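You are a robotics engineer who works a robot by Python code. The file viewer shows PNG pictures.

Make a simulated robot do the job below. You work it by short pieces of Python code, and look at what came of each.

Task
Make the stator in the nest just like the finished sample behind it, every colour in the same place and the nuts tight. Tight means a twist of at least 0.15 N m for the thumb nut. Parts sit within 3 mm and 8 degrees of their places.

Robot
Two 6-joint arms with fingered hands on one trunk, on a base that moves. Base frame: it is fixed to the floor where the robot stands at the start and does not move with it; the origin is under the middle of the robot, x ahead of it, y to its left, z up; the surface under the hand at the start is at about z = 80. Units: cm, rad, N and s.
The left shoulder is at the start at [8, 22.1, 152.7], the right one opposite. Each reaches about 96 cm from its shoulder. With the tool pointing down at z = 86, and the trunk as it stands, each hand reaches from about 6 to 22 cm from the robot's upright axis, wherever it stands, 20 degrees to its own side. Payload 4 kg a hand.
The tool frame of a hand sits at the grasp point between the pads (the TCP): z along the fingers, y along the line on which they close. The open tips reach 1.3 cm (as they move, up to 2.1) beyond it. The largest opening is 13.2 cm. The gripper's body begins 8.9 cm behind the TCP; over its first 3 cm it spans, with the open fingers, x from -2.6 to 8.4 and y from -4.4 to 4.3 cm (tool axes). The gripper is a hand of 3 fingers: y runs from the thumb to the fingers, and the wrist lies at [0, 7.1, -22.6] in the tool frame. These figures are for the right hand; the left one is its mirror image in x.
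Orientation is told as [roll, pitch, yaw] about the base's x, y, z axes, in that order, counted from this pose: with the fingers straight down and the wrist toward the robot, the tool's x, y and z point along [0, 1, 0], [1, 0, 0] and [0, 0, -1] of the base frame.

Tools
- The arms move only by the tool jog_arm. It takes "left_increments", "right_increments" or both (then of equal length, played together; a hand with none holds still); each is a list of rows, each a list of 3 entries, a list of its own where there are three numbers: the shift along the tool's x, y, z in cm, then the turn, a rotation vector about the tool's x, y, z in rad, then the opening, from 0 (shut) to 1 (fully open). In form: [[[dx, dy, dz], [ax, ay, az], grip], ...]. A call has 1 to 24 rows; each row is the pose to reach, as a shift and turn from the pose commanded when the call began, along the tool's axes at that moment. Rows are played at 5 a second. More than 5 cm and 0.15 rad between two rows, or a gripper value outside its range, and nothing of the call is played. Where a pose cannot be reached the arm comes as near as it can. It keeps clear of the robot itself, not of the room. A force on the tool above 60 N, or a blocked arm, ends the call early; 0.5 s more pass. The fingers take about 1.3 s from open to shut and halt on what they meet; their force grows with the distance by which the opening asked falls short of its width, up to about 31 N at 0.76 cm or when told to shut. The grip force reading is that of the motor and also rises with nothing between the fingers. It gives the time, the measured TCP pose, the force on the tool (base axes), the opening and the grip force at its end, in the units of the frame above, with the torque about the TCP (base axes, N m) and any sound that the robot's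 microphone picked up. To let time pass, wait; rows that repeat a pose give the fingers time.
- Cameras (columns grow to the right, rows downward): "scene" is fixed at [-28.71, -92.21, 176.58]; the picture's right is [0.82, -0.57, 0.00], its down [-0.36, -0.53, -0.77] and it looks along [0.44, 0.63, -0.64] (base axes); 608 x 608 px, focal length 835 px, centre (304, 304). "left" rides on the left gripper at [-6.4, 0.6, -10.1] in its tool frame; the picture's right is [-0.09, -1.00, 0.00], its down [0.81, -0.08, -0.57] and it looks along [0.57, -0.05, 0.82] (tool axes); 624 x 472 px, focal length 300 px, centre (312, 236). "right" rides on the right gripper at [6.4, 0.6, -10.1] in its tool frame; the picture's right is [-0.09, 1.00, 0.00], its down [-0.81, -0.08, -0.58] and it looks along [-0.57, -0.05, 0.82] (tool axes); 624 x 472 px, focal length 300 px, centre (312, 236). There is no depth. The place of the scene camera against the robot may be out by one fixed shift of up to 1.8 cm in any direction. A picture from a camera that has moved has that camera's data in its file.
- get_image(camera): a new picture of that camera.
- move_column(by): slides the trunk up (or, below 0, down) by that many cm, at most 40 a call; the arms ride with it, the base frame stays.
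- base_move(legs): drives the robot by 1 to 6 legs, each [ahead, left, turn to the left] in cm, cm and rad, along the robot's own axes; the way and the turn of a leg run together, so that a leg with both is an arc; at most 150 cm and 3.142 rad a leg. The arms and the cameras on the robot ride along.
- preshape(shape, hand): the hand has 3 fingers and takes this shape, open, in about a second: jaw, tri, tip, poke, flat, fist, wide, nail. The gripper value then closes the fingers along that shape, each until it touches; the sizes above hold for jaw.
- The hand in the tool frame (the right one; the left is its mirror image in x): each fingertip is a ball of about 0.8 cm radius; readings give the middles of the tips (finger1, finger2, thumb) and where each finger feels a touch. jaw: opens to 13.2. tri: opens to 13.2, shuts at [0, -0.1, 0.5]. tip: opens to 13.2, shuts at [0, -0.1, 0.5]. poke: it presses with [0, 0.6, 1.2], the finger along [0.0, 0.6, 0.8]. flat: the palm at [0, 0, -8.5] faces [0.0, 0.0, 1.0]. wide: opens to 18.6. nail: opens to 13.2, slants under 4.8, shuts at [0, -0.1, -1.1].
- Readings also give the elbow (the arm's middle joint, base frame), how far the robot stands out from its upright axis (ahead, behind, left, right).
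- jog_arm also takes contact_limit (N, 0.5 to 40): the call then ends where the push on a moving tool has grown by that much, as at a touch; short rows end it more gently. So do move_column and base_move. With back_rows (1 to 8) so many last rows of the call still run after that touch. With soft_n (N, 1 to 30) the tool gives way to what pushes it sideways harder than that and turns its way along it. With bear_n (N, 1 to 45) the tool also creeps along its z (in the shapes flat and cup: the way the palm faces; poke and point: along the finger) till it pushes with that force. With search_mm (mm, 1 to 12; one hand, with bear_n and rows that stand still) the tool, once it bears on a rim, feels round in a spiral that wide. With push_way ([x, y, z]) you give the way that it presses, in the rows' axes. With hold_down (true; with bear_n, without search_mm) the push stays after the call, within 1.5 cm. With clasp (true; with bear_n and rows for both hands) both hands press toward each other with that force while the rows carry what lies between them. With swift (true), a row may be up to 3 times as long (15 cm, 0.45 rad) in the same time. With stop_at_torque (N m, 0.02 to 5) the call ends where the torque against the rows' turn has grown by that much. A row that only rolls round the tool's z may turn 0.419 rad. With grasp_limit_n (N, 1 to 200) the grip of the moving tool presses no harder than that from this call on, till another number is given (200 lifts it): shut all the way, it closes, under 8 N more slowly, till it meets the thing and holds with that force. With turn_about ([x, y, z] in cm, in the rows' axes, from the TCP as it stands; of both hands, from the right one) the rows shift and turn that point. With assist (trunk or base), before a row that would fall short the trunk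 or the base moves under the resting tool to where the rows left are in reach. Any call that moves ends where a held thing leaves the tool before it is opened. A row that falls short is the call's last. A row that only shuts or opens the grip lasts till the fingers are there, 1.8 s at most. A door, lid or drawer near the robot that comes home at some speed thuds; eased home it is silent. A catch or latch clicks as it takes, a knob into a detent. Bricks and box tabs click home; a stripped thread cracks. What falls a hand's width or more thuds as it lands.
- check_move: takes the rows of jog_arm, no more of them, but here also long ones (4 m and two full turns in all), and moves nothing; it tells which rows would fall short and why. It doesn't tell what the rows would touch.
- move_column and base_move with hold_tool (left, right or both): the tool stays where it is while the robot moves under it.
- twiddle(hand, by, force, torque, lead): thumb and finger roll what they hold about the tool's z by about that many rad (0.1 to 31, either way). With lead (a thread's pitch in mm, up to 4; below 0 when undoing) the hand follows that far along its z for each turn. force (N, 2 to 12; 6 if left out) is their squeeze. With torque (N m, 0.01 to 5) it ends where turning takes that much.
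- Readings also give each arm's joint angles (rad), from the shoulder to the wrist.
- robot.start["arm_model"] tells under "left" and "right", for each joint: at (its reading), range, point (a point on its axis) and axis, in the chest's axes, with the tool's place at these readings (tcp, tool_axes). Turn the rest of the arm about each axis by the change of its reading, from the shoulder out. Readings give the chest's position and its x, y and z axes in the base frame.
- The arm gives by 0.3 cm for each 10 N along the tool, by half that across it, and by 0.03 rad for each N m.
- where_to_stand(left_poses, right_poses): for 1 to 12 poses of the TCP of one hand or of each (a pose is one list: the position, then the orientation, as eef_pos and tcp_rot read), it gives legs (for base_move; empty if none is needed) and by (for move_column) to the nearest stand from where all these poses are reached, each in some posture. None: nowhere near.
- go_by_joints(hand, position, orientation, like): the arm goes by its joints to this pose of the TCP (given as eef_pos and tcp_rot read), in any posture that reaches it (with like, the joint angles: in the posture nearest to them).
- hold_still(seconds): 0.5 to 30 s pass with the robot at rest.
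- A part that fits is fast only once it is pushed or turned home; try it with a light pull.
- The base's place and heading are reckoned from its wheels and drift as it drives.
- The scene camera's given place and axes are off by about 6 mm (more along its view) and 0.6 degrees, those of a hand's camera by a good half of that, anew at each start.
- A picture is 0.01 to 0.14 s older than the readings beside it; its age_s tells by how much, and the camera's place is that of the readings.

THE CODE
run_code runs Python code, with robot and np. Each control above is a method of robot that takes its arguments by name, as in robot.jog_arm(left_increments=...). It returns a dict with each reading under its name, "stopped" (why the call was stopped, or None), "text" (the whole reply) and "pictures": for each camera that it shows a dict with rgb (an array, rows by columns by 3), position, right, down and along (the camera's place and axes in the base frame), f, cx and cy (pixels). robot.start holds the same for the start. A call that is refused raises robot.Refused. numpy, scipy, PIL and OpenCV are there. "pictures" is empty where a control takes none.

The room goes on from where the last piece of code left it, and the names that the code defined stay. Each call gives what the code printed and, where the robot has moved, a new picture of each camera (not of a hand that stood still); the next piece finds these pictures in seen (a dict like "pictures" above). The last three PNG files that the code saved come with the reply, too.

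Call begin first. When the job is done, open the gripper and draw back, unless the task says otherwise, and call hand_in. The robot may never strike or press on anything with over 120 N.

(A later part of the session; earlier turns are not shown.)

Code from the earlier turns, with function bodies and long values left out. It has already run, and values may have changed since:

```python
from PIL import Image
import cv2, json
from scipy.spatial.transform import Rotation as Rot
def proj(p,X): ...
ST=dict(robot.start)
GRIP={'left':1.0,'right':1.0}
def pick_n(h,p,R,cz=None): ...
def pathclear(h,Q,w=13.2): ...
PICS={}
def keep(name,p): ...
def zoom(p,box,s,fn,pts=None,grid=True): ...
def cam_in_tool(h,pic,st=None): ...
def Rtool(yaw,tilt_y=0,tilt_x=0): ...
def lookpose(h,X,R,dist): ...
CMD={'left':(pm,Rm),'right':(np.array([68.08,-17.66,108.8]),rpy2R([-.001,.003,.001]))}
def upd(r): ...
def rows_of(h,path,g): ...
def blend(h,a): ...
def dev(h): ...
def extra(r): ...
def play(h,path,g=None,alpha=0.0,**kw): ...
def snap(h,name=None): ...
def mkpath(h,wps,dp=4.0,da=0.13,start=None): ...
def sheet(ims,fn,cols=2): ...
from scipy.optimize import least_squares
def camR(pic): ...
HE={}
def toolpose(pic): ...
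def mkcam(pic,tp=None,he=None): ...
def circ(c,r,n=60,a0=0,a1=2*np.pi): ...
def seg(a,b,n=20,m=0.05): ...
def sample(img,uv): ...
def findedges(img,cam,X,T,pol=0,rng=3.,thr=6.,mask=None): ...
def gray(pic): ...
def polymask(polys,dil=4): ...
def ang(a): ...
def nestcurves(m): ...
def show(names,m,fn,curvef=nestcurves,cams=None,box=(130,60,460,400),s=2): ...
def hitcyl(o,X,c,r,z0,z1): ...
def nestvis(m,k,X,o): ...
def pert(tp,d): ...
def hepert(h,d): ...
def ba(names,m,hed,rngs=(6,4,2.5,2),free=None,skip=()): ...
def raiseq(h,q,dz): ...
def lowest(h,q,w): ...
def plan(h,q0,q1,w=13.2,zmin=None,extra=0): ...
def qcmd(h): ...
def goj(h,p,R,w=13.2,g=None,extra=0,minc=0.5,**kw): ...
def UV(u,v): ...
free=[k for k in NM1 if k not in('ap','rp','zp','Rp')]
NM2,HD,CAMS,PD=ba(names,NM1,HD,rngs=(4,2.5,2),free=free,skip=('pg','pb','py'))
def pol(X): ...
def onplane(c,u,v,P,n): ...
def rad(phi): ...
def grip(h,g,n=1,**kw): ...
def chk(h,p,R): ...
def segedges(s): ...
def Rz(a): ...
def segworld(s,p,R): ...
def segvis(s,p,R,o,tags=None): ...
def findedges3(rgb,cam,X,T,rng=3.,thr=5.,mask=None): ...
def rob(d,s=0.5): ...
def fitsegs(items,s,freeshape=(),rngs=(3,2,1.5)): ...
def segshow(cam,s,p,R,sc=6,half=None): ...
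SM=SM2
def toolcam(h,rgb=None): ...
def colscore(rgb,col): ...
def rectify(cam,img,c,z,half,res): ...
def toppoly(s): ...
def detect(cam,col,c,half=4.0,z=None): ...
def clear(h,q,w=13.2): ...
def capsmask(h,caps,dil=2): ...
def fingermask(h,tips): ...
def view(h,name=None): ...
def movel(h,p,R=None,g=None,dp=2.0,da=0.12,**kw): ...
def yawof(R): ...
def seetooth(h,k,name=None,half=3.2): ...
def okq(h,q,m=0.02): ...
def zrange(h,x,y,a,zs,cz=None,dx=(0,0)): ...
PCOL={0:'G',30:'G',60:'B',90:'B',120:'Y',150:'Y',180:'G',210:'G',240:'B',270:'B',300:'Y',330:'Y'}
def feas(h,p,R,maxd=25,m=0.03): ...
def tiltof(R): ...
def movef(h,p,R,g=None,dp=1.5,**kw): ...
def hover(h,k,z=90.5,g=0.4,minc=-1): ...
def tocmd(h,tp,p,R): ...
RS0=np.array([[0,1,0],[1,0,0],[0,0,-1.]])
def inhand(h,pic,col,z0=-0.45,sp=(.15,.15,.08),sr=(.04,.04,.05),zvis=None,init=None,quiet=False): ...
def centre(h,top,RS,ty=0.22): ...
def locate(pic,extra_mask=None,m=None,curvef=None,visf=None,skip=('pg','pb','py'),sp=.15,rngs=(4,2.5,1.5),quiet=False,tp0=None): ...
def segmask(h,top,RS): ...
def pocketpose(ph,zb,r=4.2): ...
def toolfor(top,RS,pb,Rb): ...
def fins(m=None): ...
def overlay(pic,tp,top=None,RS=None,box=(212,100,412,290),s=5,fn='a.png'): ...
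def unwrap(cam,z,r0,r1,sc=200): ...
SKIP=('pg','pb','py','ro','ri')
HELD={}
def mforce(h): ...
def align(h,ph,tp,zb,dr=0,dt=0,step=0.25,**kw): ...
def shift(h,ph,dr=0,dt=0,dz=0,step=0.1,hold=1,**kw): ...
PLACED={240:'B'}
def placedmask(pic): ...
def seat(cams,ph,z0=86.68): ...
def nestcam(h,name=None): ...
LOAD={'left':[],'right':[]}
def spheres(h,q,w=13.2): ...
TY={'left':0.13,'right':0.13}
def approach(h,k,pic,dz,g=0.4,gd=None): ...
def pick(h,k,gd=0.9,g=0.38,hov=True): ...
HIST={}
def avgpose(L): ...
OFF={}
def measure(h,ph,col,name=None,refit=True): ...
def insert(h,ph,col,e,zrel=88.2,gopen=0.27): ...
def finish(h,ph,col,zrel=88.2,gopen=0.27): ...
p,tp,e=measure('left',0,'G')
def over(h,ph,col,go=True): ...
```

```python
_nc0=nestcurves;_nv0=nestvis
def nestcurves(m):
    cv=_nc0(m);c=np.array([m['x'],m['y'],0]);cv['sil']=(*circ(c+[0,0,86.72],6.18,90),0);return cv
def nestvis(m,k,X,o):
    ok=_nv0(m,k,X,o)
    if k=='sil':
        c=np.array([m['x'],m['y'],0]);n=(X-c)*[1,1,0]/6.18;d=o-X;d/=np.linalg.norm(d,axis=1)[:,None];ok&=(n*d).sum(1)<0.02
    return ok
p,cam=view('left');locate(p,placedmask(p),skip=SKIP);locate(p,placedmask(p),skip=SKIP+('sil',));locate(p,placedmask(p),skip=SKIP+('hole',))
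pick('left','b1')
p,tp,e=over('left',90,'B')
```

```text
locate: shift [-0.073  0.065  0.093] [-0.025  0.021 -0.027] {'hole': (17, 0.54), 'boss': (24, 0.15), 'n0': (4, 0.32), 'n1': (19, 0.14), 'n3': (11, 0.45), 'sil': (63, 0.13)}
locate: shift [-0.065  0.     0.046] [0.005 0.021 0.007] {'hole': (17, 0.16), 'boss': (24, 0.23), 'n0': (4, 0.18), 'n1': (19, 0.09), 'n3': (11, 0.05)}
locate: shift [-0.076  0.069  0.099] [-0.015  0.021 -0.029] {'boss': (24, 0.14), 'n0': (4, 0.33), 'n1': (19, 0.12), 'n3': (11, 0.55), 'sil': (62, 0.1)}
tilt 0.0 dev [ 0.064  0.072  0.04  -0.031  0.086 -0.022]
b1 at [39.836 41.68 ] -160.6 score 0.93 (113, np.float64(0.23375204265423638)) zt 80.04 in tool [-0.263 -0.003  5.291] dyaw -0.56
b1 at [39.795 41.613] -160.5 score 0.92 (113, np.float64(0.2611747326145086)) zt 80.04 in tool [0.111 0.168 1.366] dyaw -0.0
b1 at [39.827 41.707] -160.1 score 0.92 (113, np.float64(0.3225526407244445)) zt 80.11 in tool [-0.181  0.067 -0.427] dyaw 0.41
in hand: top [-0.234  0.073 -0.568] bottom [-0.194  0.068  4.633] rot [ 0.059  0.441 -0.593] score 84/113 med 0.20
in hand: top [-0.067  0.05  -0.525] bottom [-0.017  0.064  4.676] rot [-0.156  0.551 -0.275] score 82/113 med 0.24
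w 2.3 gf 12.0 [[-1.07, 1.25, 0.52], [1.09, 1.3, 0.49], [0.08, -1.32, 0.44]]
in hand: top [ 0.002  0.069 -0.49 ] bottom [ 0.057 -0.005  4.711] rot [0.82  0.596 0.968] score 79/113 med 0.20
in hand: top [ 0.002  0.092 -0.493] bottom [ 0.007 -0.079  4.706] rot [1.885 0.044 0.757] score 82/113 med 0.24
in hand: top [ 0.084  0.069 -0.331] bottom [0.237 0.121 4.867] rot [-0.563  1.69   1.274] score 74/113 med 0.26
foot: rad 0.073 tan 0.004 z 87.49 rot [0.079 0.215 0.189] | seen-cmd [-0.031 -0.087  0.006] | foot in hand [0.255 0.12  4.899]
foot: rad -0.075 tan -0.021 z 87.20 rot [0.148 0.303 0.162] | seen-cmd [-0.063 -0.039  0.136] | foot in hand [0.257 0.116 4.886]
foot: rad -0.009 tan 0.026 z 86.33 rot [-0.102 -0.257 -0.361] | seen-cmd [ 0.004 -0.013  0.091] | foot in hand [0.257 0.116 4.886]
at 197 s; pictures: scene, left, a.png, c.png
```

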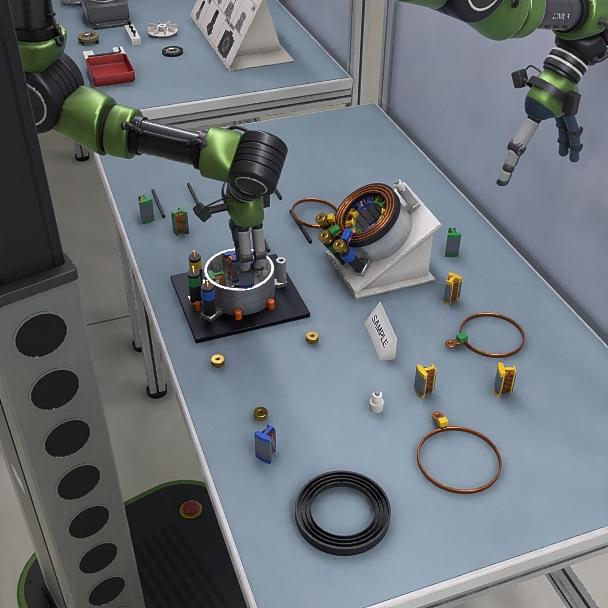

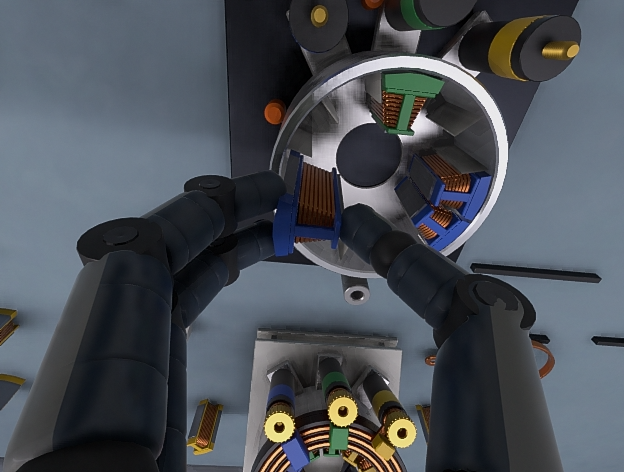

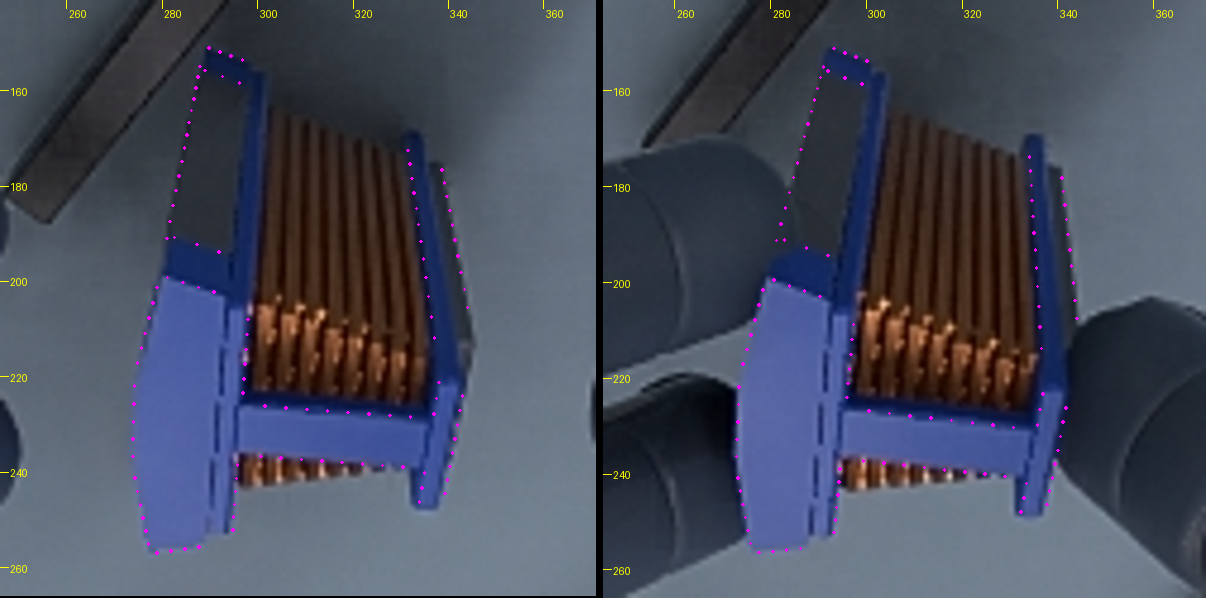

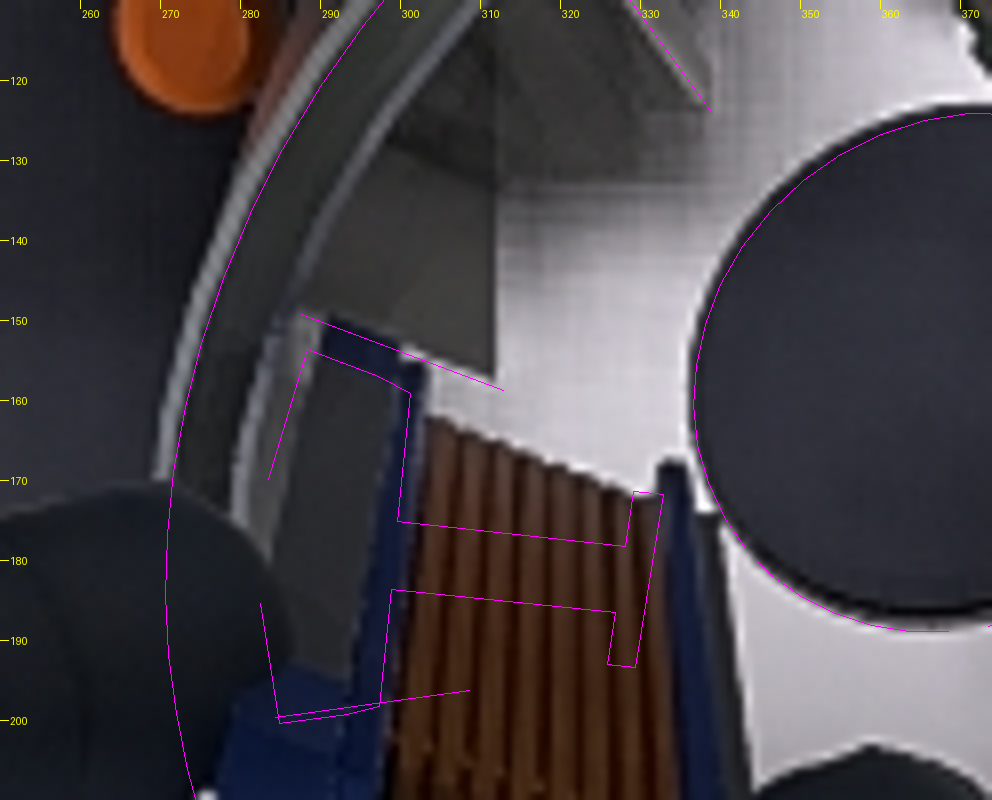

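```python
def chroma(rgb,col):
    f=rgb.astype(np.float32);s=f.sum(2)+12
    v,lo,hi={'B':((f[...,2]+4)/s,0.41,0.50),'G':((f[...,1]+4)/s,0.365,0.45),'Y':((f[...,1]-f[...,2])/s-0.25*np.clip(f[...,0]-1.25*f[...,1],0,None)/s*4,0.06,0.2)}[col]
    return np.clip((v-lo)/(hi-lo),0,1)
def prism(P,z0,z1):
    P=np.array(list(P)+[(x,-y) for x,y in P]);return np.vstack([np.c_[P,np.full(len(P),z)] for z in(z0,z1)])
def parts(s):
    H=s['H'];yk=[(s['xa'],s['wb']/3),(s['xc'],s['wb']),(s['xy'],s['wy'])]
    c0,c1=[(s['xf'],1.03),(s['x1'],0.60)],[(s['xf'],0.55),(s['x1'],0.3)]
    coil=np.vstack([prism(c0,0.62,H-0.62),prism([(s['xf'],0.9),(s['x1'],0.52)],0.35,H-.35),prism(c1,0.2,H-.2)])
    return [(prism(yk,0,s['cap']),1),(prism(yk,s['cap'],H-s['cap']),0),(prism(yk,H-s['cap'],H),1),(prism([(s['xs'],.62),(s['x0'],.62)],s['cap'],H-s['cap']),0),
      (prism([(s['x0'],s['wi']),(s['x1'],s['wi'])],0,H),1),(prism([(s['xf'],s['wf']),(s['xy'],s['wf'])],0,H),1),(coil,0),(prism([(s['x1'],s['wr']),(s['xf'],s['wr'])],H-.2,H),1)]
def render(cam,PT,p,R,box,S=6):
    x0,y0,x1,y1=box;im=np.zeros(((y1-y0)*S,(x1-x0)*S),np.uint8);sil=im.copy()
    for V,c in PT:
        uv=(proj(cam,V@R.T+p)-[x0,y0])*S-0.5;hl=cv2.convexHull(np.round(uv*16).astype(np.int32))
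        cv2.fillConvexPoly(im,hl,255*c,cv2.LINE_8,4);cv2.fillConvexPoly(sil,hl,255,cv2.LINE_8,4)
    f=lambda a:cv2.resize(a.astype(np.float32)/255,(x1-x0,y1-y0),interpolation=cv2.INTER_AREA)
    return f(im),f(sil)
BLUR={'left':0.8,'right':1.1}
def inhand2(h,pic,col,init,sp=(.2,.2,.15),sr=(.06,.06,.06),bgmask=None,zmin=None,quiet=False):
    cam=toolcam(h,pic['rgb']);Hh=np.array([0,0,SM['H']]);p0,R0_=init;PT=parts(SM)
    def un(x): R=Rot.from_rotvec(x[3:]).as_matrix()@R0_;return p0+x[:3]-R@Hh,R
    p,R=un(np.zeros(6));uv=np.vstack([proj(cam,V@R.T+p) for V,c in PT]);box=tuple(int(v) for v in np.r_[uv.min(0)-12,uv.max(0)+12]);sl=np.s_[box[1]:box[3],box[0]:box[2]]
    I=chroma(pic['rgb'],col)[sl];x=np.zeros(6);st=np.array([.02,.02,.03,.006,.006,.012]);W0=1/np.r_[sp,sr]
    G=lambda a,s:cv2.GaussianBlur(a,(0,0),s)
    for sg in(3,3,2,2,1,1,.6,.6,.6):
        m,sil=render(cam,PT,*un(x),box);w=np.ones_like(I)
        if bgmask is not None: w=1-G(np.clip(bgmask[sl]-cv2.erode(sil,np.ones((3,3))),0,1).astype(np.float32),1)**.5
        w=w*(G(sil,3)>0.03);s2=np.hypot(sg,BLUR[h])
        r=((G(m,s2)-G(I,sg))*w).ravel();J=[]
        for i in range(6):
            d=np.zeros(6);d[i]=st[i];J.append((G(render(cam,PT,*un(x+d),box)[0]-render(cam,PT,*un(x-d),box)[0],s2)*w).ravel()/(2*st[i]))
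        J=np.array(J).T*2;r2=r*2
        x=x-np.linalg.solve(J.T@J+np.diag(W0**2),J.T@r2+W0**2*x)
    p,R=un(x);top=p+R@Hh
    if not quiet: print('in hand: top',top,'bottom',p,'rot',np.degrees(Rot.from_matrix(R@RS0.T).as_rotvec()),'sse %.0f'%(r@r))
    im=segshow(cam,SM,p,R);dbg=Image.fromarray((np.dstack([I,G(m,.8),I])*255).astype(np.uint8)).resize((I.shape[1]*4,I.shape[0]*4),Image.BICUBIC)
    return top,R,im,dbg
ims=[]
init=(np.array([0,.13,-.45]),RS0)
for n,col in[('b2_grip2','B'),('b2_over','B'),('b3_near','B'),('g3_near','G'),('b1_near','B')]:
    t_,R_,im,dbg=inhand2('left',PICS[n],col,init);
    if n in('b2_over','g3_near'): ims+=[im,dbg]
t_,R_,im,dbg=inhand2('left',p,'B',init);ims+=[im,dbg]
sheet(ims,'a.png')
tp1=locate(p,np.maximum(segmask('left',t_,R_),placedmask(p)),skip=SKIP+('sil',))
Image.fromarray(unwrap(mkcam(p,tp1),86.77,5.3,6.5)).save('b.png')
```

```text
in hand: top [-0.076  0.113 -0.666] bottom [-0.046  0.075  4.535] rot [0.417 0.327 0.759] sse 135
in hand: top [-0.061  0.098 -0.603] bottom [-0.054  0.119  4.598] rot [-0.235  0.076  0.936] sse 135
in hand: top [ 0.003  0.057 -0.477] bottom [0.04  0.079 4.725] rot [-0.237  0.409  0.171] sse 52
in hand: top [ 0.165  0.111 -0.161] bottom [0.219 0.104 5.04 ] rot [0.077 0.588 0.492] sse 52
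in hand: top [-0.048  0.044 -0.236] bottom [-0.055  0.064  4.965] rot [-0.228 -0.079  0.391] sse 120
in hand: top [-0.018  0.104 -0.512] bottom [0.042 0.001 4.688] rot [1.137 0.647 1.291] sse 188
locate: shift [ 0.048 -0.052  0.046] [-0.037  0.012  0.039] {'hole': (11, 0.6), 'boss': (24, 0.24), 'n0': (12, 0.25), 'n1': (3, 0.18), 'n2': (5, 0.56)}
at 197 s; pictures: a.png, b.png
```

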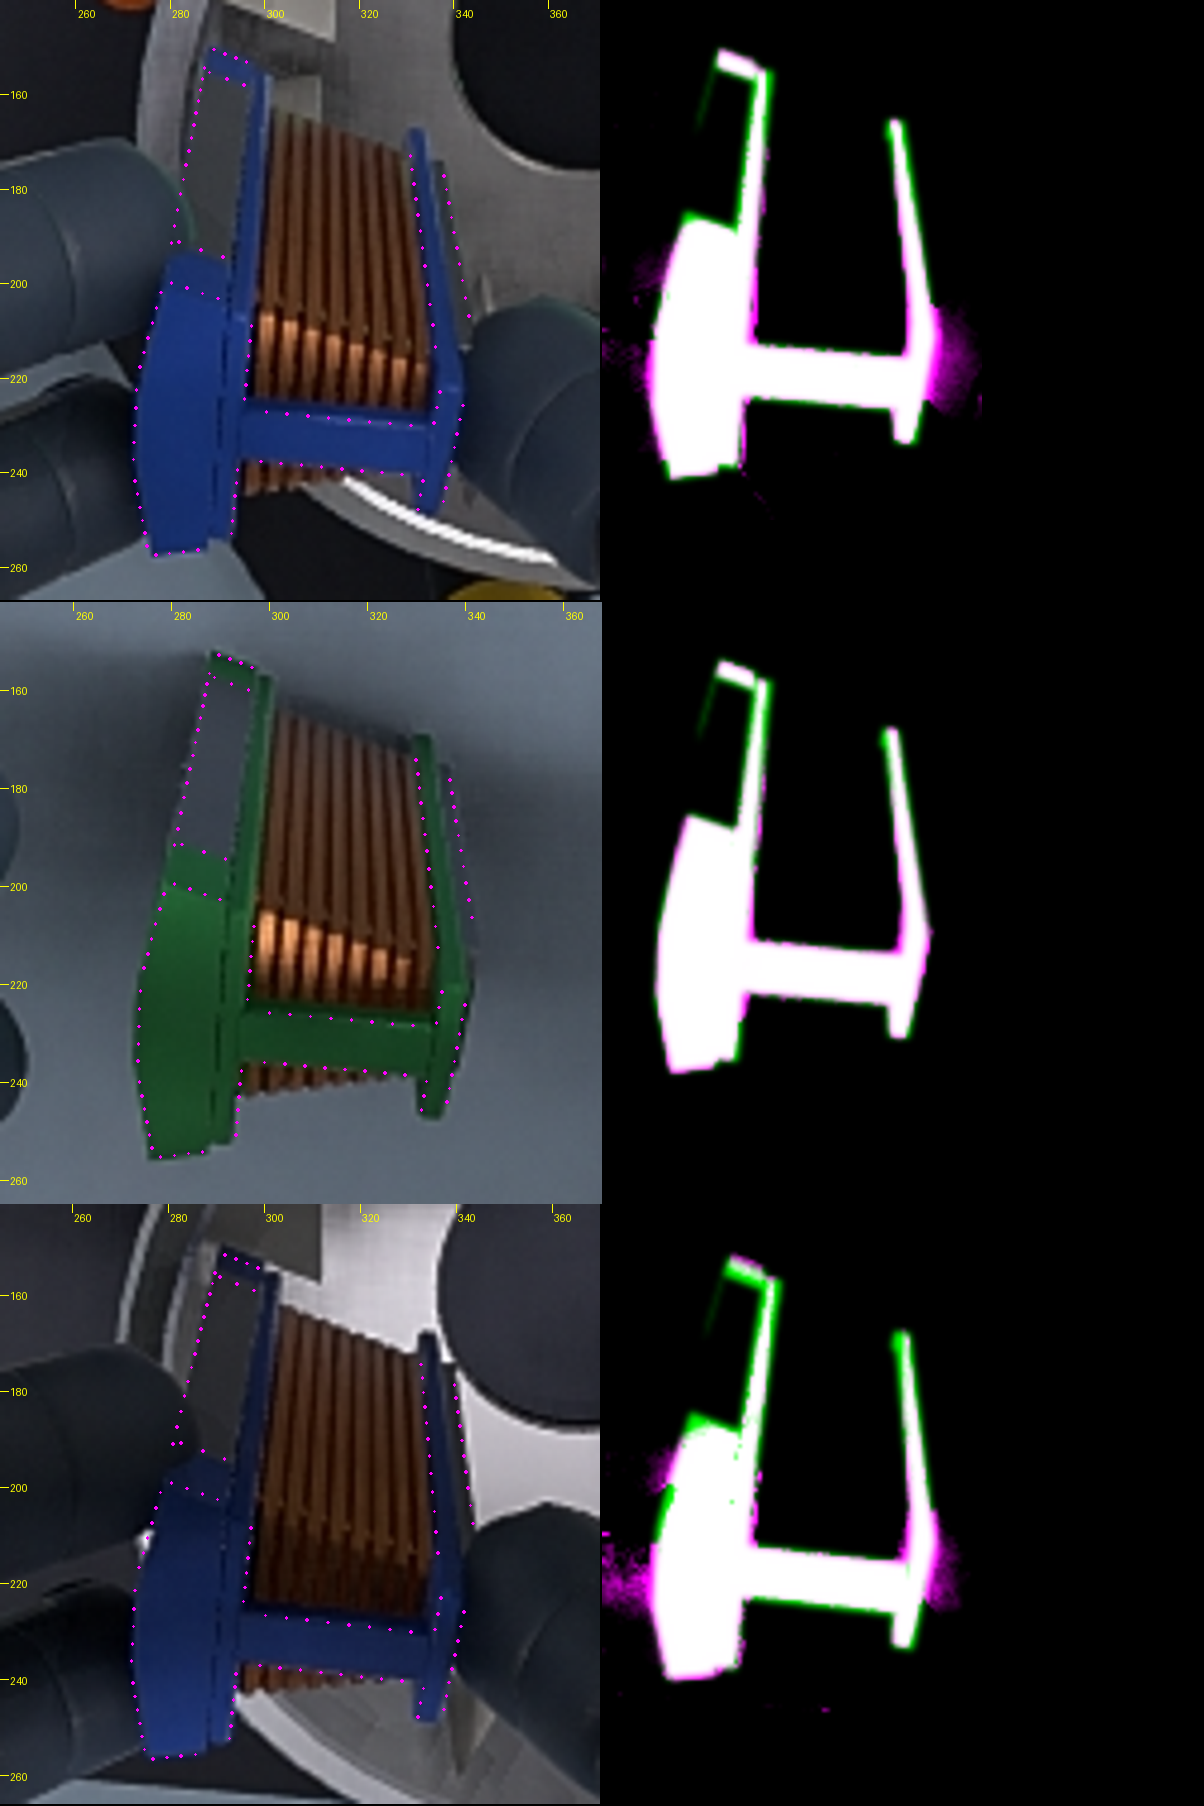

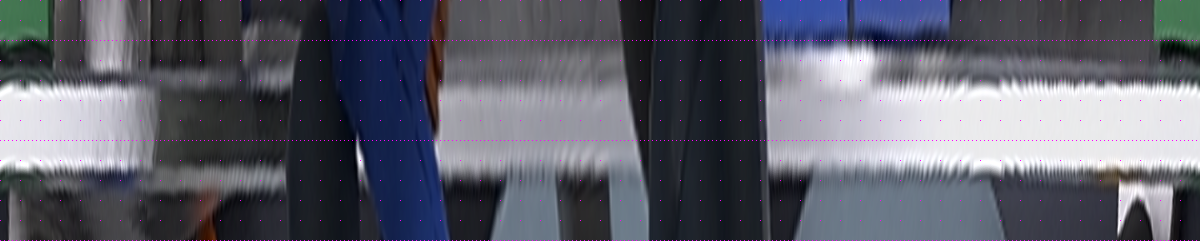

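```python
def nestcurves(m):
    cv=_nc0(m);c=np.array([m['x'],m['y'],0]);cv['sil']=(*circ(c+[0,0,m['zr']-0.1],m['Ro']+0.1,90),0);cv['far']=(*circ(c+[0,0,m['zr']],m['Ro'],90),0);return cv
def nestvis(m,k,X,o):
    ok=_nv0(m,k,X,o)
    if k in('sil','far'):
        c=np.array([m['x'],m['y'],0]);n=(X-c)*[1,1,0]/6.2;d=o-X;s=(n*d).sum(1)/d[:,2]
        ok&=((s<0.0)&(s>-0.9)) if k=='sil' else (s<-1.0)
    return ok
p['mask0']=p['mask'];PICS['b1_over']=dict(p);PICS['b1_over']['mask']=np.maximum(p['mask'],np.maximum(segmask('left',t_,R_),placedmask(p)))
PICS['b2_over']['mask']=np.maximum(PICS['b2_over']['mask'],segmask('left',t_,R_))
names=['n1','z3','z7']+['v%d'%k for k in range(8)]+['b2_over','b1_over']
NM3,HD3,CAMS3,PD=ba(names,NM2,HD,rngs=(3,2,1.5),free=[k for k in free if k!='Ri'],skip=SKIP);print(PD[-2:])
```

```text
{'hole': (297, 0.11), 'boss': (305, 0.18), 'n0': (236, 0.1), 'n1': (168, 0.05), 'n2': (233, 0.1), 'n3': (144, 0.06), 'sil': (773, 0.16), 'far': (74, 0.1)}
{'x': (29.218, 0.017), 'y': (11.206, 0.017), 'zr': (86.84, 0.063), 'Ro': (6.03, 0.027), 'zf': (81.455, 0.072), 'Rh': (2.245, 0.011), 'a': (-0.256, 0.002), 'rb': (7.805, 0.035), 'zb': (86.619, 0.064), 'Rb': (0.863, 0.006), 'nx': (28.841, 0.018), 'ny': (11.314, 0.018), 'zn': (80.971, 0.073), 'na': (-0.255, 0.002), 'hu': (10.385, 0.047), 'hv': (9.493, 0.043)}
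{'left': array([-0.079, -0.057,  0.098, -0.001, -0.002, -0.002, -0.01 ])} [0.056 0.027 0.088 0.001 0.001 0.002 0.445]
[[-0.007  0.049  0.038 -0.     0.    -0.   ]
 [-0.001 -0.011  0.051 -0.    -0.     0.   ]]
at 197 s; pictures: none, as the robot has not moved
```

```python
HD=HD3;HE['left']=hepert('left',HD['left']);NMc=dict(NM3);HC=np.array([NMc['x'],NMc['y'],0]);HA=NMc['a']+np.pi
_inhand_edges=inhand
def samecolmask(pic,col):
    cam=mkcam(pic);polys=[]
    for ph,c in PLACED.items():
        if c!=col: continue
        Pp,Rp=pocketpose(ph,81.48);P=toppoly(SM)*1.15
        X=np.vstack([np.c_[P,np.full(len(P),z)] for z in(0,SM['H']+.1)])@Rp.T+Pp
        if ((X-cam['position'])@cam['along']).min()>2: polys.append(cv2.convexHull(proj(cam,X).astype(np.float32))[:,0])
    return polymask(polys,2)
def refine(h,pic,init,sp,sr):
    cam=toolcam(h,pic['rgb']);Hh=np.array([0,0,SM['H']]);p0,R0_=init;x=np.zeros(6)
    def un(x): R=Rot.from_rotvec(x[3:]).as_matrix()@R0_;return p0+x[:3]-R@Hh,R
    E=segedges(SM);X0=np.vstack([e[0] for e in E]);T0=np.vstack([e[1] for e in E]);tg=np.concatenate([[e[3]]*len(e[0]) for e in E])
    vis=segvis(SM,*un(x),cam['position'])&(tg!='shoe')&~((tg=='cap')&(X0[:,2]>3))&~((tg=='vert')&(X0[:,0]>1)&(X0[:,2]>3.2));X0=X0[vis];T0=T0[vis];wt=np.where(tg[vis]=='bot',1.7,1)
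    for rng in(2,1.5,1.5):
        p,R=un(x);u,n,ok=findedges3(pic['rgb'],cam,X0@R.T+p,T0@R.T,rng,2.5)
        def res(x,raw=False):
            p,R=un(x);r=((proj(cam,X0[ok]@R.T+p)-u[ok])*n[ok]).sum(1)
            return r if raw else np.r_[rob(r,0.3*rng)*wt[ok],x[:3]/sp,x[3:]/sr]
        x=least_squares(res,x,x_scale=[1,1,1,.3,.3,.3],max_nfev=10).x
    p,R=un(x);return p+R@Hh,R,np.median(np.abs(res(x,True)))
def inhand(h,pic,col,z0=-0.45,init=None,quiet=False,zs=0.01,**kw):
    if init is None: init=(np.array([0,TY[h],z0]),RS0)
    t_,R_,im,dbg=inhand2(h,pic,col,init,sp=(.3,.3,zs),bgmask=samecolmask(pic,col),quiet=True)
    top,R,med=refine(h,pic,(t_,R_),(.05,.05,.05),(.012,.012,.03));p=top-R[:,2]*SM['H']
    if not quiet: print('in hand: top',top,'foot',p,'rot',np.degrees(Rot.from_matrix(R@RS0.T).as_rotvec()),'med %.2f'%med,'(colour foot',t_-R_[:,2]*SM['H'],')')
    return top,R,segshow(toolcam(h,pic['rgb']),SM,p,R)
for n,col in[('b2_grip2','B'),('b2_over','B'),('b3_near','B'),('b3_grip','B'),('g3_near','G'),('g3_grip','G'),('b1_near','B'),('b1_grip','B')]: inhand('left',PICS[n],col,-.45 if col=='B' else -.3)
top,RS,im=inhand('left',p,'B',-.42);HELD['left']=(top,RS);HIST['left']=[(top,RS)];OFF['left']=[]
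p,tp,e=measure('left',90,'B',refit=False);overlay(p,tp,*HELD['left'],box=(250,110,374,210),s=8,fn='c.png')
```

```text
in hand: top [ 0.055  0.124 -0.473] foot [0.004 0.111 4.728] rot [ 0.135 -0.554  0.641] med 0.24 (colour foot [0.034 0.094 4.725] )
in hand: top [ 0.046  0.111 -0.441] foot [-0.043  0.181  4.76 ] rot [-0.777 -0.982 -0.044] med 0.21 (colour foot [0.014 0.123 4.738] )
in hand: top [ 0.049  0.089 -0.425] foot [0.056 0.126 4.776] rot [-0.412  0.079  0.2  ] med 0.22 (colour foot [0.079 0.095 4.766] )
in hand: top [ 0.047  0.172 -0.516] foot [0.055 0.1   4.684] rot [ 0.79   0.087 -0.495] med 0.26 (colour foot [0.098 0.083 4.711] )
in hand: top [ 0.103  0.142 -0.255] foot [0.168 0.158 4.946] rot [-0.176  0.717  0.476] med 0.30 (colour foot [0.216 0.123 4.944] )
in hand: top [ 0.133  0.227 -0.266] foot [0.174 0.145 4.934] rot [0.896 0.453 0.03 ] med 0.25 (colour foot [0.212 0.143 4.906] )
in hand: top [-0.15   0.087 -0.436] foot [-0.117  0.107  4.766] rot [-0.221  0.363 -0.001] med 0.25 (colour foot [-0.069  0.086  4.81 ] )
in hand: top [ 0.049  0.088 -0.41 ] foot [0.11  0.016 4.791] rot [0.798 0.655 1.095] med 0.21 (colour foot [0.126 0.033 4.769] )
in hand: top [ 0.065  0.121 -0.361] foot [0.    0.024 4.839] rot [ 1.055 -0.719  0.977] med 0.37 (colour foot [0.082 0.026 4.777] )
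foot: rad -0.160 tan -0.214 z 86.39 rot [-2.641  1.318 -0.131] | seen-cmd [-0.011  0.03   0.085] | foot in hand [0.    0.024 4.839]
at 197 s; pictures: c.png
```

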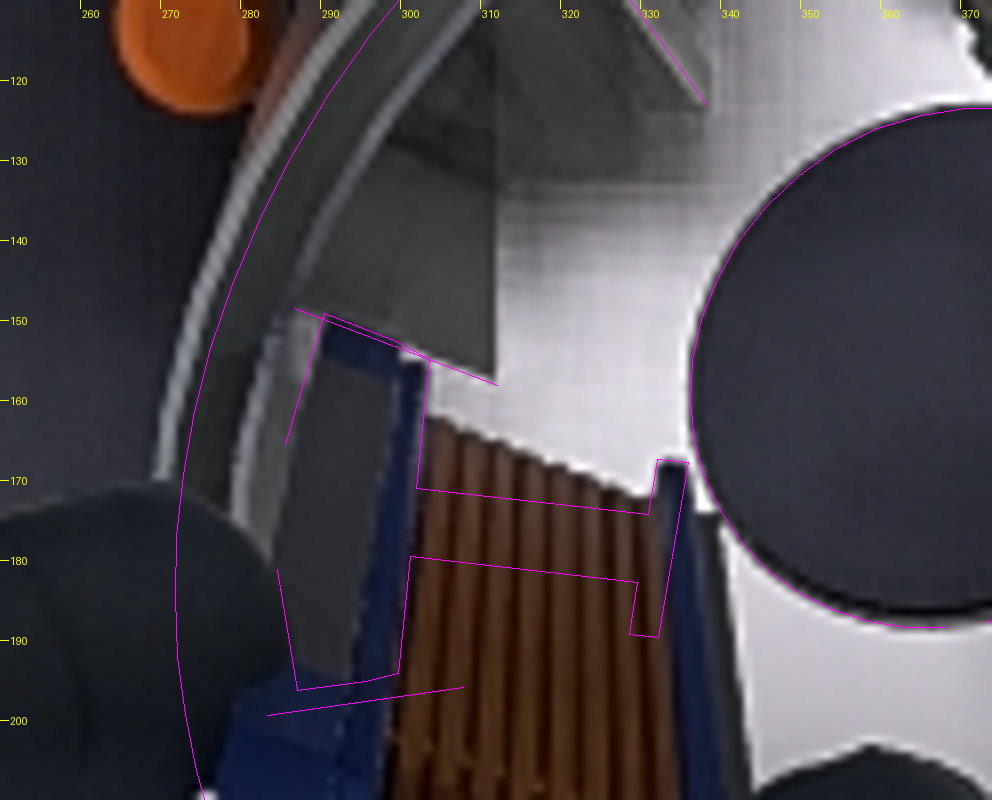

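```python
align('left',90,tp,86.4,step=0.1,contact_limit=3)
p,tp,e=measure('left',90,'B');overlay(p,tp,*HELD['left'],box=(250,110,374,210),s=8,fn='c.png')
insert('left',90,'B',e)
```

```text
foot: rad -0.041 tan -0.045 z 86.39 rot [-0.361 -0.144  0.111] | seen-cmd [-0.039  0.108  0.093] | foot in hand [0.015 0.016 4.881]
  z 91.16 F(rad,tan,z) 0.2 -0.6 -1.1 None
foot: rad 0.003 tan 0.030 z 86.40 rot [-0.359 -0.136  0.138] | seen-cmd [0.005 0.054 0.113] | foot in hand [0.015 0.016 4.881]
  z 90.26 F(rad,tan,z) 0.3 -0.4 -1.3 None
  z 88.07 F(rad,tan,z) 0.6 -1.2 -1.4 None
released: w 3.6 F [0.2, -0.6, 0.2]
pocket 90: radial 0.04 tang -0.02 top z 86.62 turn -0.0 (score 88/132)
at 209 s; pictures: scene, left, c.png, b.png
```

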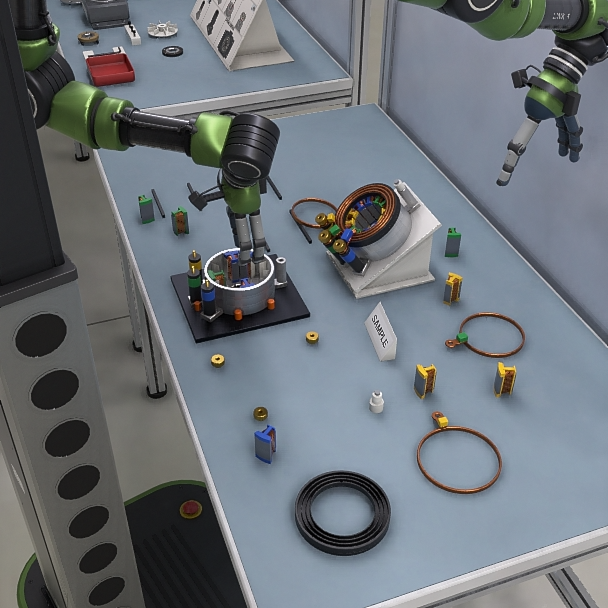

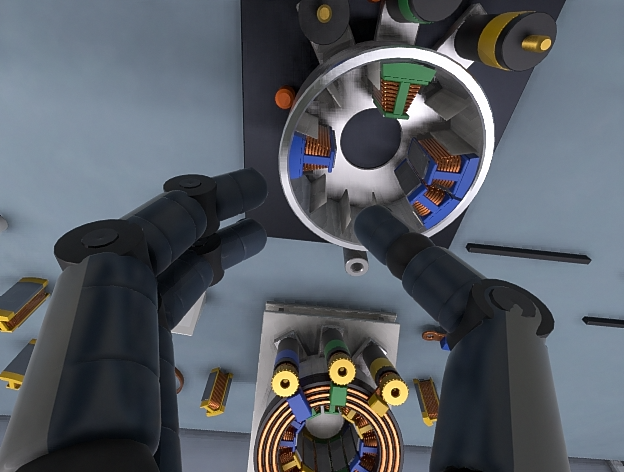

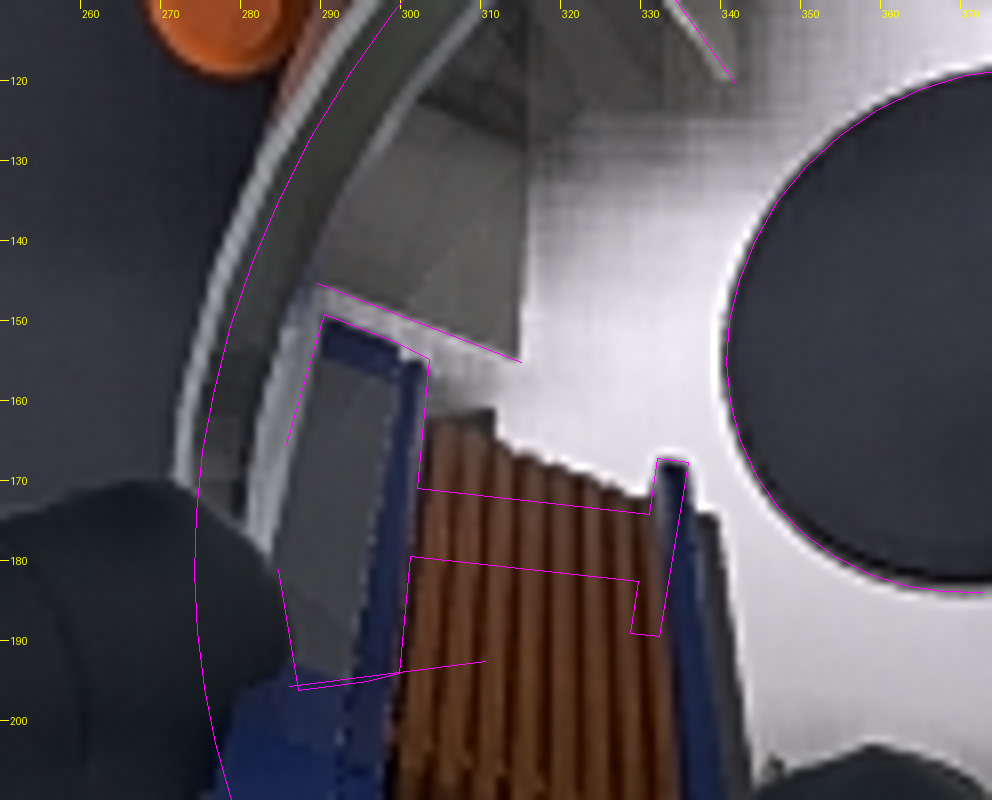

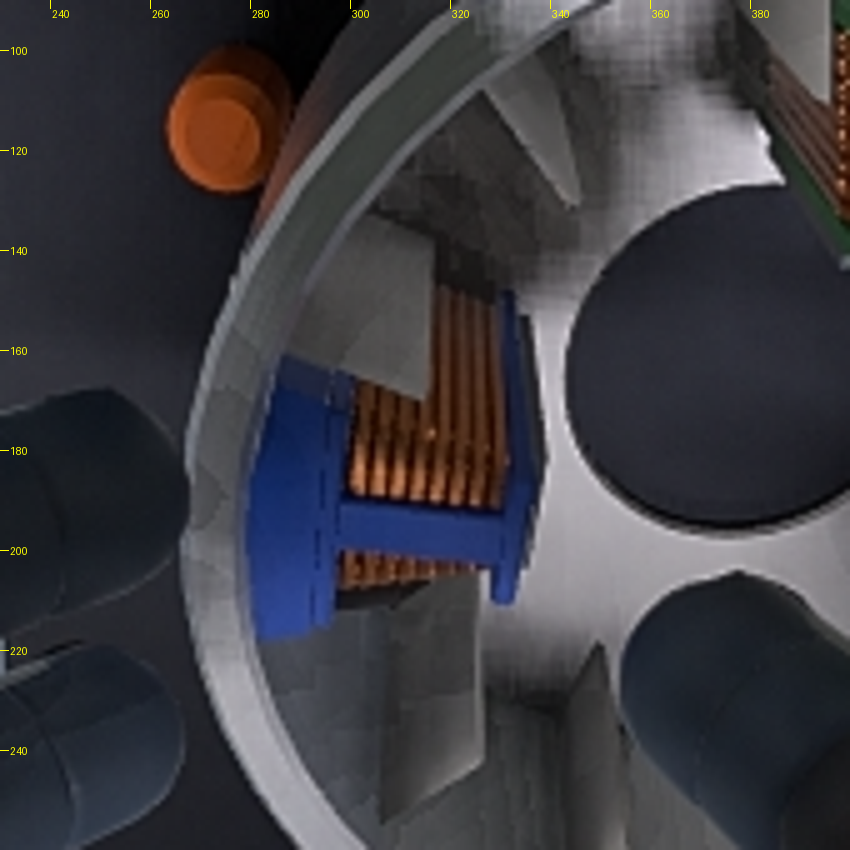

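```python
def checkpath(h,path):
    if len(path)>24: path=[path[i] for i in np.linspace(0,len(path)-1,24).round().astype(int)]
    return robot.check_move(**{h+'_increments':rows_of(h,path,GRIP[h])})['text'].split('\n')[0]
def goj(h,p,R,w=13.2,g=None,extra=0,minc=0.5,**kw):
    q1=pick_n(h,p,R);assert q1 is not None,'no ik'
    path,Q,c,dz=plan(h,qcmd(h),q1,w,extra=extra)
    assert min(c.values())>minc,c
    path[-1]=(np.array(p,float),R)
    t=checkpath(h,path);assert t.startswith('every row'),t
    r=play(h,path+[path[-1]]*2,g,alpha=0.2,**kw)
    assert not r['stopped'] and np.linalg.norm(CMD[h][0]-p)<0.5,'did not arrive'
    return r
pick('left','b4')
p,tp,e=over('left',60,'B')
```

```text
tilt 0.0 dev [-0.112 -0.008  0.04   0.082  0.176  0.07 ]
b4 at [ 13.302 -22.47 ] -157.0 score 0.94 (113, np.float64(0.2395370905646826)) zt 80.03 in tool [-0.024 -0.317  5.25 ] dyaw 2.86
b4 at [ 13.323 -22.551] -157.2 score 0.93 (113, np.float64(0.2626745595542862)) zt 80.04 in tool [0.036 0.157 1.355] dyaw -0.18
b4 at [ 13.345 -22.65 ] -157.1 score 0.93 (112, np.float64(0.28995646789371377)) zt 80.02 in tool [ 0.13   0.143 -0.411] dyaw 0.41
in hand: top [ 0.133  0.142 -0.377] foot [0.152 0.176 4.825] rot [-0.378  0.209  0.105] med 0.21 (colour foot [0.171 0.163 4.793] )
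in hand: top [ 0.092  0.193 -0.348] foot [0.116 0.22  4.853] rot [-0.292  0.263  0.064] med 0.21 (colour foot [0.122 0.228 4.802] )
w 2.49 gf 12.5 [[-1.12, 1.21, 0.48], [1.11, 1.29, 0.53], [0.03, -1.46, 0.29]]
in hand: top [ 0.087  0.048 -0.43 ] foot [0.077 0.02  4.771] rot [ 0.315 -0.107 -0.296] med 0.25 (colour foot [0.096 0.026 4.745] )
in hand: top [ 0.101  0.064 -0.415] foot [ 0.052 -0.033  4.786] rot [ 1.08  -0.536 -0.396] med 0.26 (colour foot [0.085 0.005 4.787] )
in hand: top [ 0.126  0.021 -0.357] foot [ 0.108 -0.045  4.844] rot [ 0.73 -0.19 -0.4 ] med 0.26 (colour foot [ 0.094 -0.038  4.79 ] )
foot: rad -0.055 tan 0.011 z 87.46 rot [ 0.147  0.162 -0.115] | seen-cmd [ 0.026  0.031 -0.04 ] | foot in hand [ 0.104 -0.039  4.849]
foot: rad -0.006 tan -0.006 z 87.11 rot [-0.267 -0.521 -0.105] | seen-cmd [ 0.068  0.046 -0.027] | foot in hand [ 0.106 -0.034  4.856]
foot: rad -0.018 tan -0.032 z 86.39 rot [ 0.098  0.029 -0.12 ] | seen-cmd [0.037 0.104 0.039] | foot in hand [ 0.106 -0.034  4.856]
at 231 s; pictures: scene, left, a.png, c.png
```

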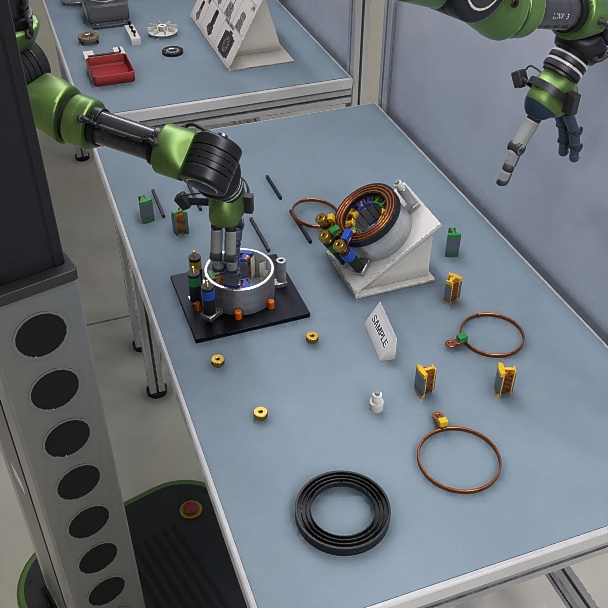

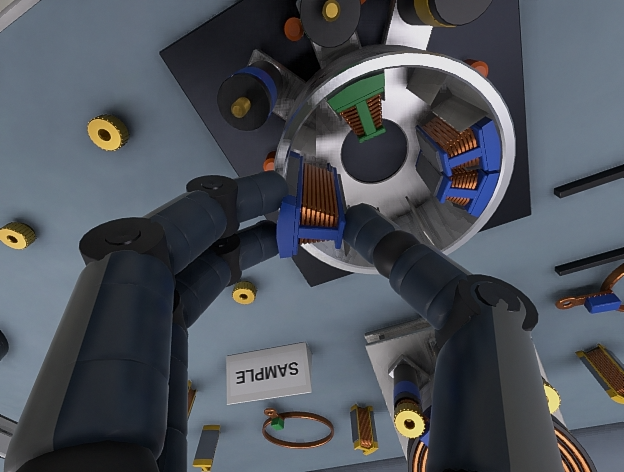

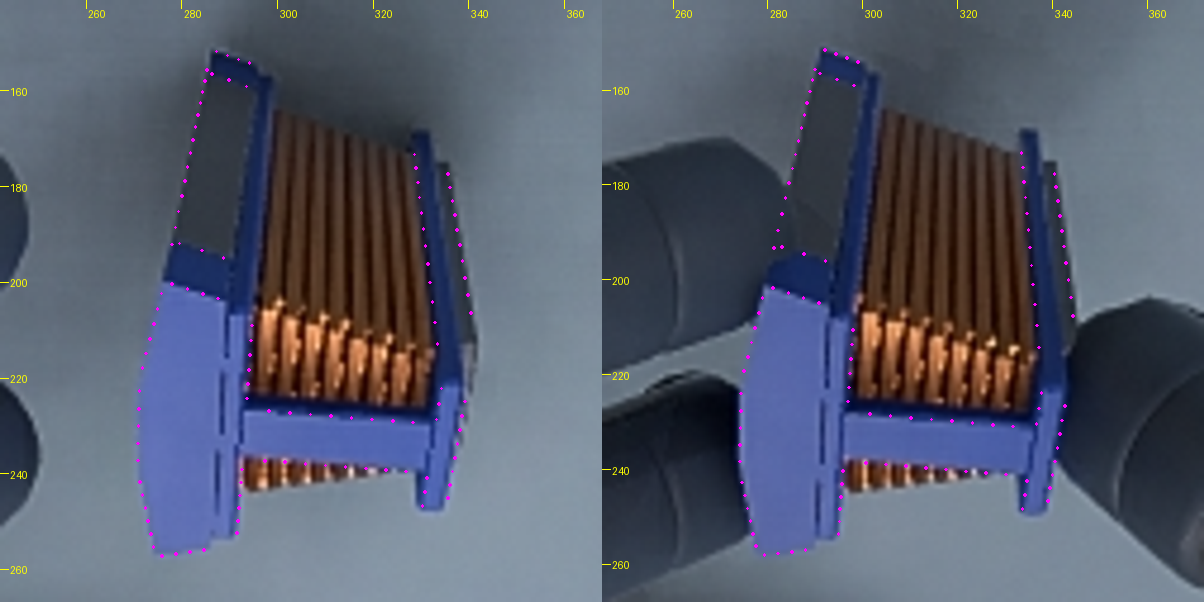

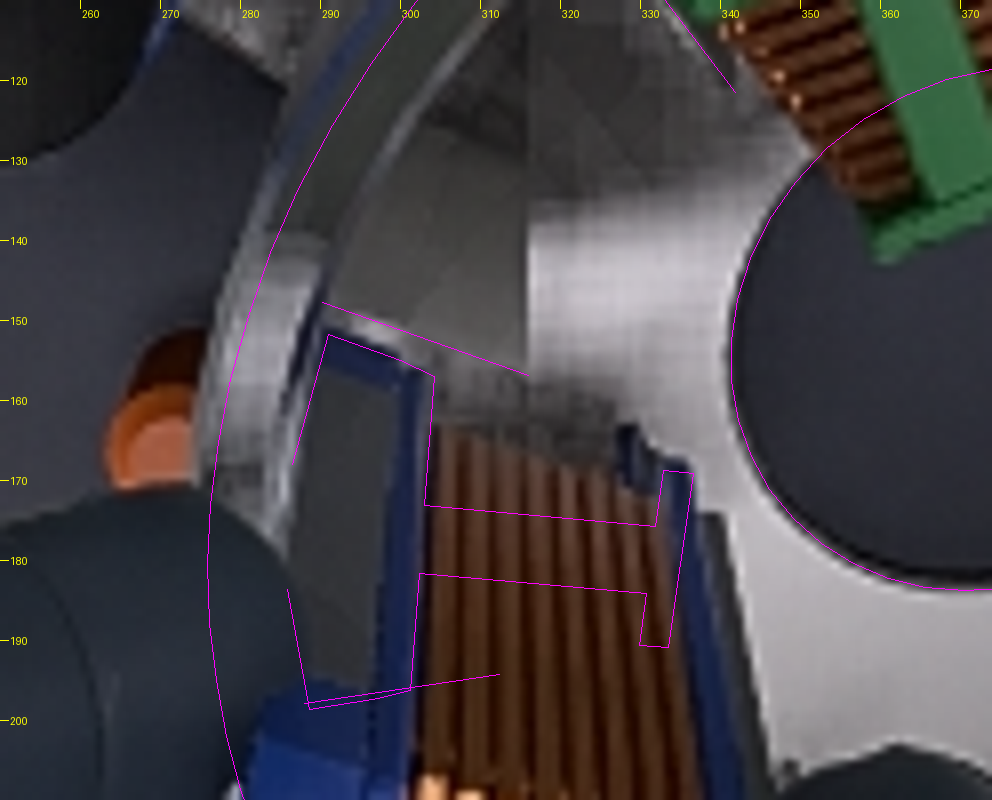

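```python
HIST['left']=HIST['left'][-1:]
p,tp,e=measure('left',60,'B')
ok=insert('left',60,'B',e)
if ok:
    pick('left','g2',gd=0.8)
```

```text
foot: rad 0.005 tan -0.079 z 86.39 rot [-0.415 -0.588 -0.053] | seen-cmd [0.037 0.104 0.039] | foot in hand [0.029 0.022 4.871]
  z 91.33 F(rad,tan,z) 0.2 0.1 -1.2 None
foot: rad -0.059 tan -0.019 z 86.41 rot [-0.453 -0.559 -0.126] | seen-cmd [0.072 0.151 0.04 ] | foot in hand [0.029 0.022 4.871]
  z 90.38 F(rad,tan,z) 0.0 -0.0 -1.8 None
  z 88.15 F(rad,tan,z) 0.4 -1.6 -1.0 None
released: w 3.5 F [-0.3, 0.3, -0.7]
pocket 60: radial 0.07 tang -0.05 top z 86.66 turn -0.4 (score 105/131)
tilt 7.7 dev [ 0.    -0.056 -0.04   0.015  0.021  0.056]
g2 at [30.    35.676] 2.6 score 0.93 (111, np.float64(0.22308219553899308)) zt 80.0 in tool [-0.269 -0.719  5.183] dyaw 1.95
g2 at [29.977 35.667] 2.6 score 0.9 (113, np.float64(0.23030845093146693)) zt 79.97 in tool [0.036 0.087 1.564] dyaw 0.44
g2 at [29.955 35.567] 3.2 score 0.89 (112, np.float64(0.24517387010732614)) zt 80.0 in tool [-0.25   0.04  -0.438] dyaw 0.49
in hand: top [-0.227  0.042 -0.349] foot [-0.214  0.041  4.852] rot [ 0.004  0.152 -0.316] med 0.21 (colour foot [-0.162  0.049  4.861] )
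in hand: top [ 0.074  0.242 -0.355] foot [0.096 0.245 4.847] rot [-0.028  0.243  0.255] med 0.21 (colour foot [0.13  0.247 4.857] )
w 2.31 gf 11.5 [[-1.04, 1.26, 0.46], [0.99, 1.34, 0.55], [0.01, -1.22, 0.37]]
in hand: top [ 0.093  0.093 -0.362] foot [0.098 0.067 4.839] rot [ 0.284  0.062 -2.149] med 0.23 (colour foot [0.13  0.101 4.827] )
in hand: top [ 0.113  0.102 -0.336] foot [-0.017  0.011  4.863] rot [ 1.034 -1.407 -2.086] med 0.22 (colour foot [0.017 0.04  4.851] )
  >> ['heard: thud', 'stopped in row 4 (left hand): the held thing left the tool; the commanded pose is now the measured one']
  stop/dev: stopped in row 4 (left hand): the held thing left the tool; the commanded pose is now the measured one [ 0.209  0.258  0.25  -0.034  0.079 -0.189]
at 257 s; pictures: scene, left, b.png, a.png
```

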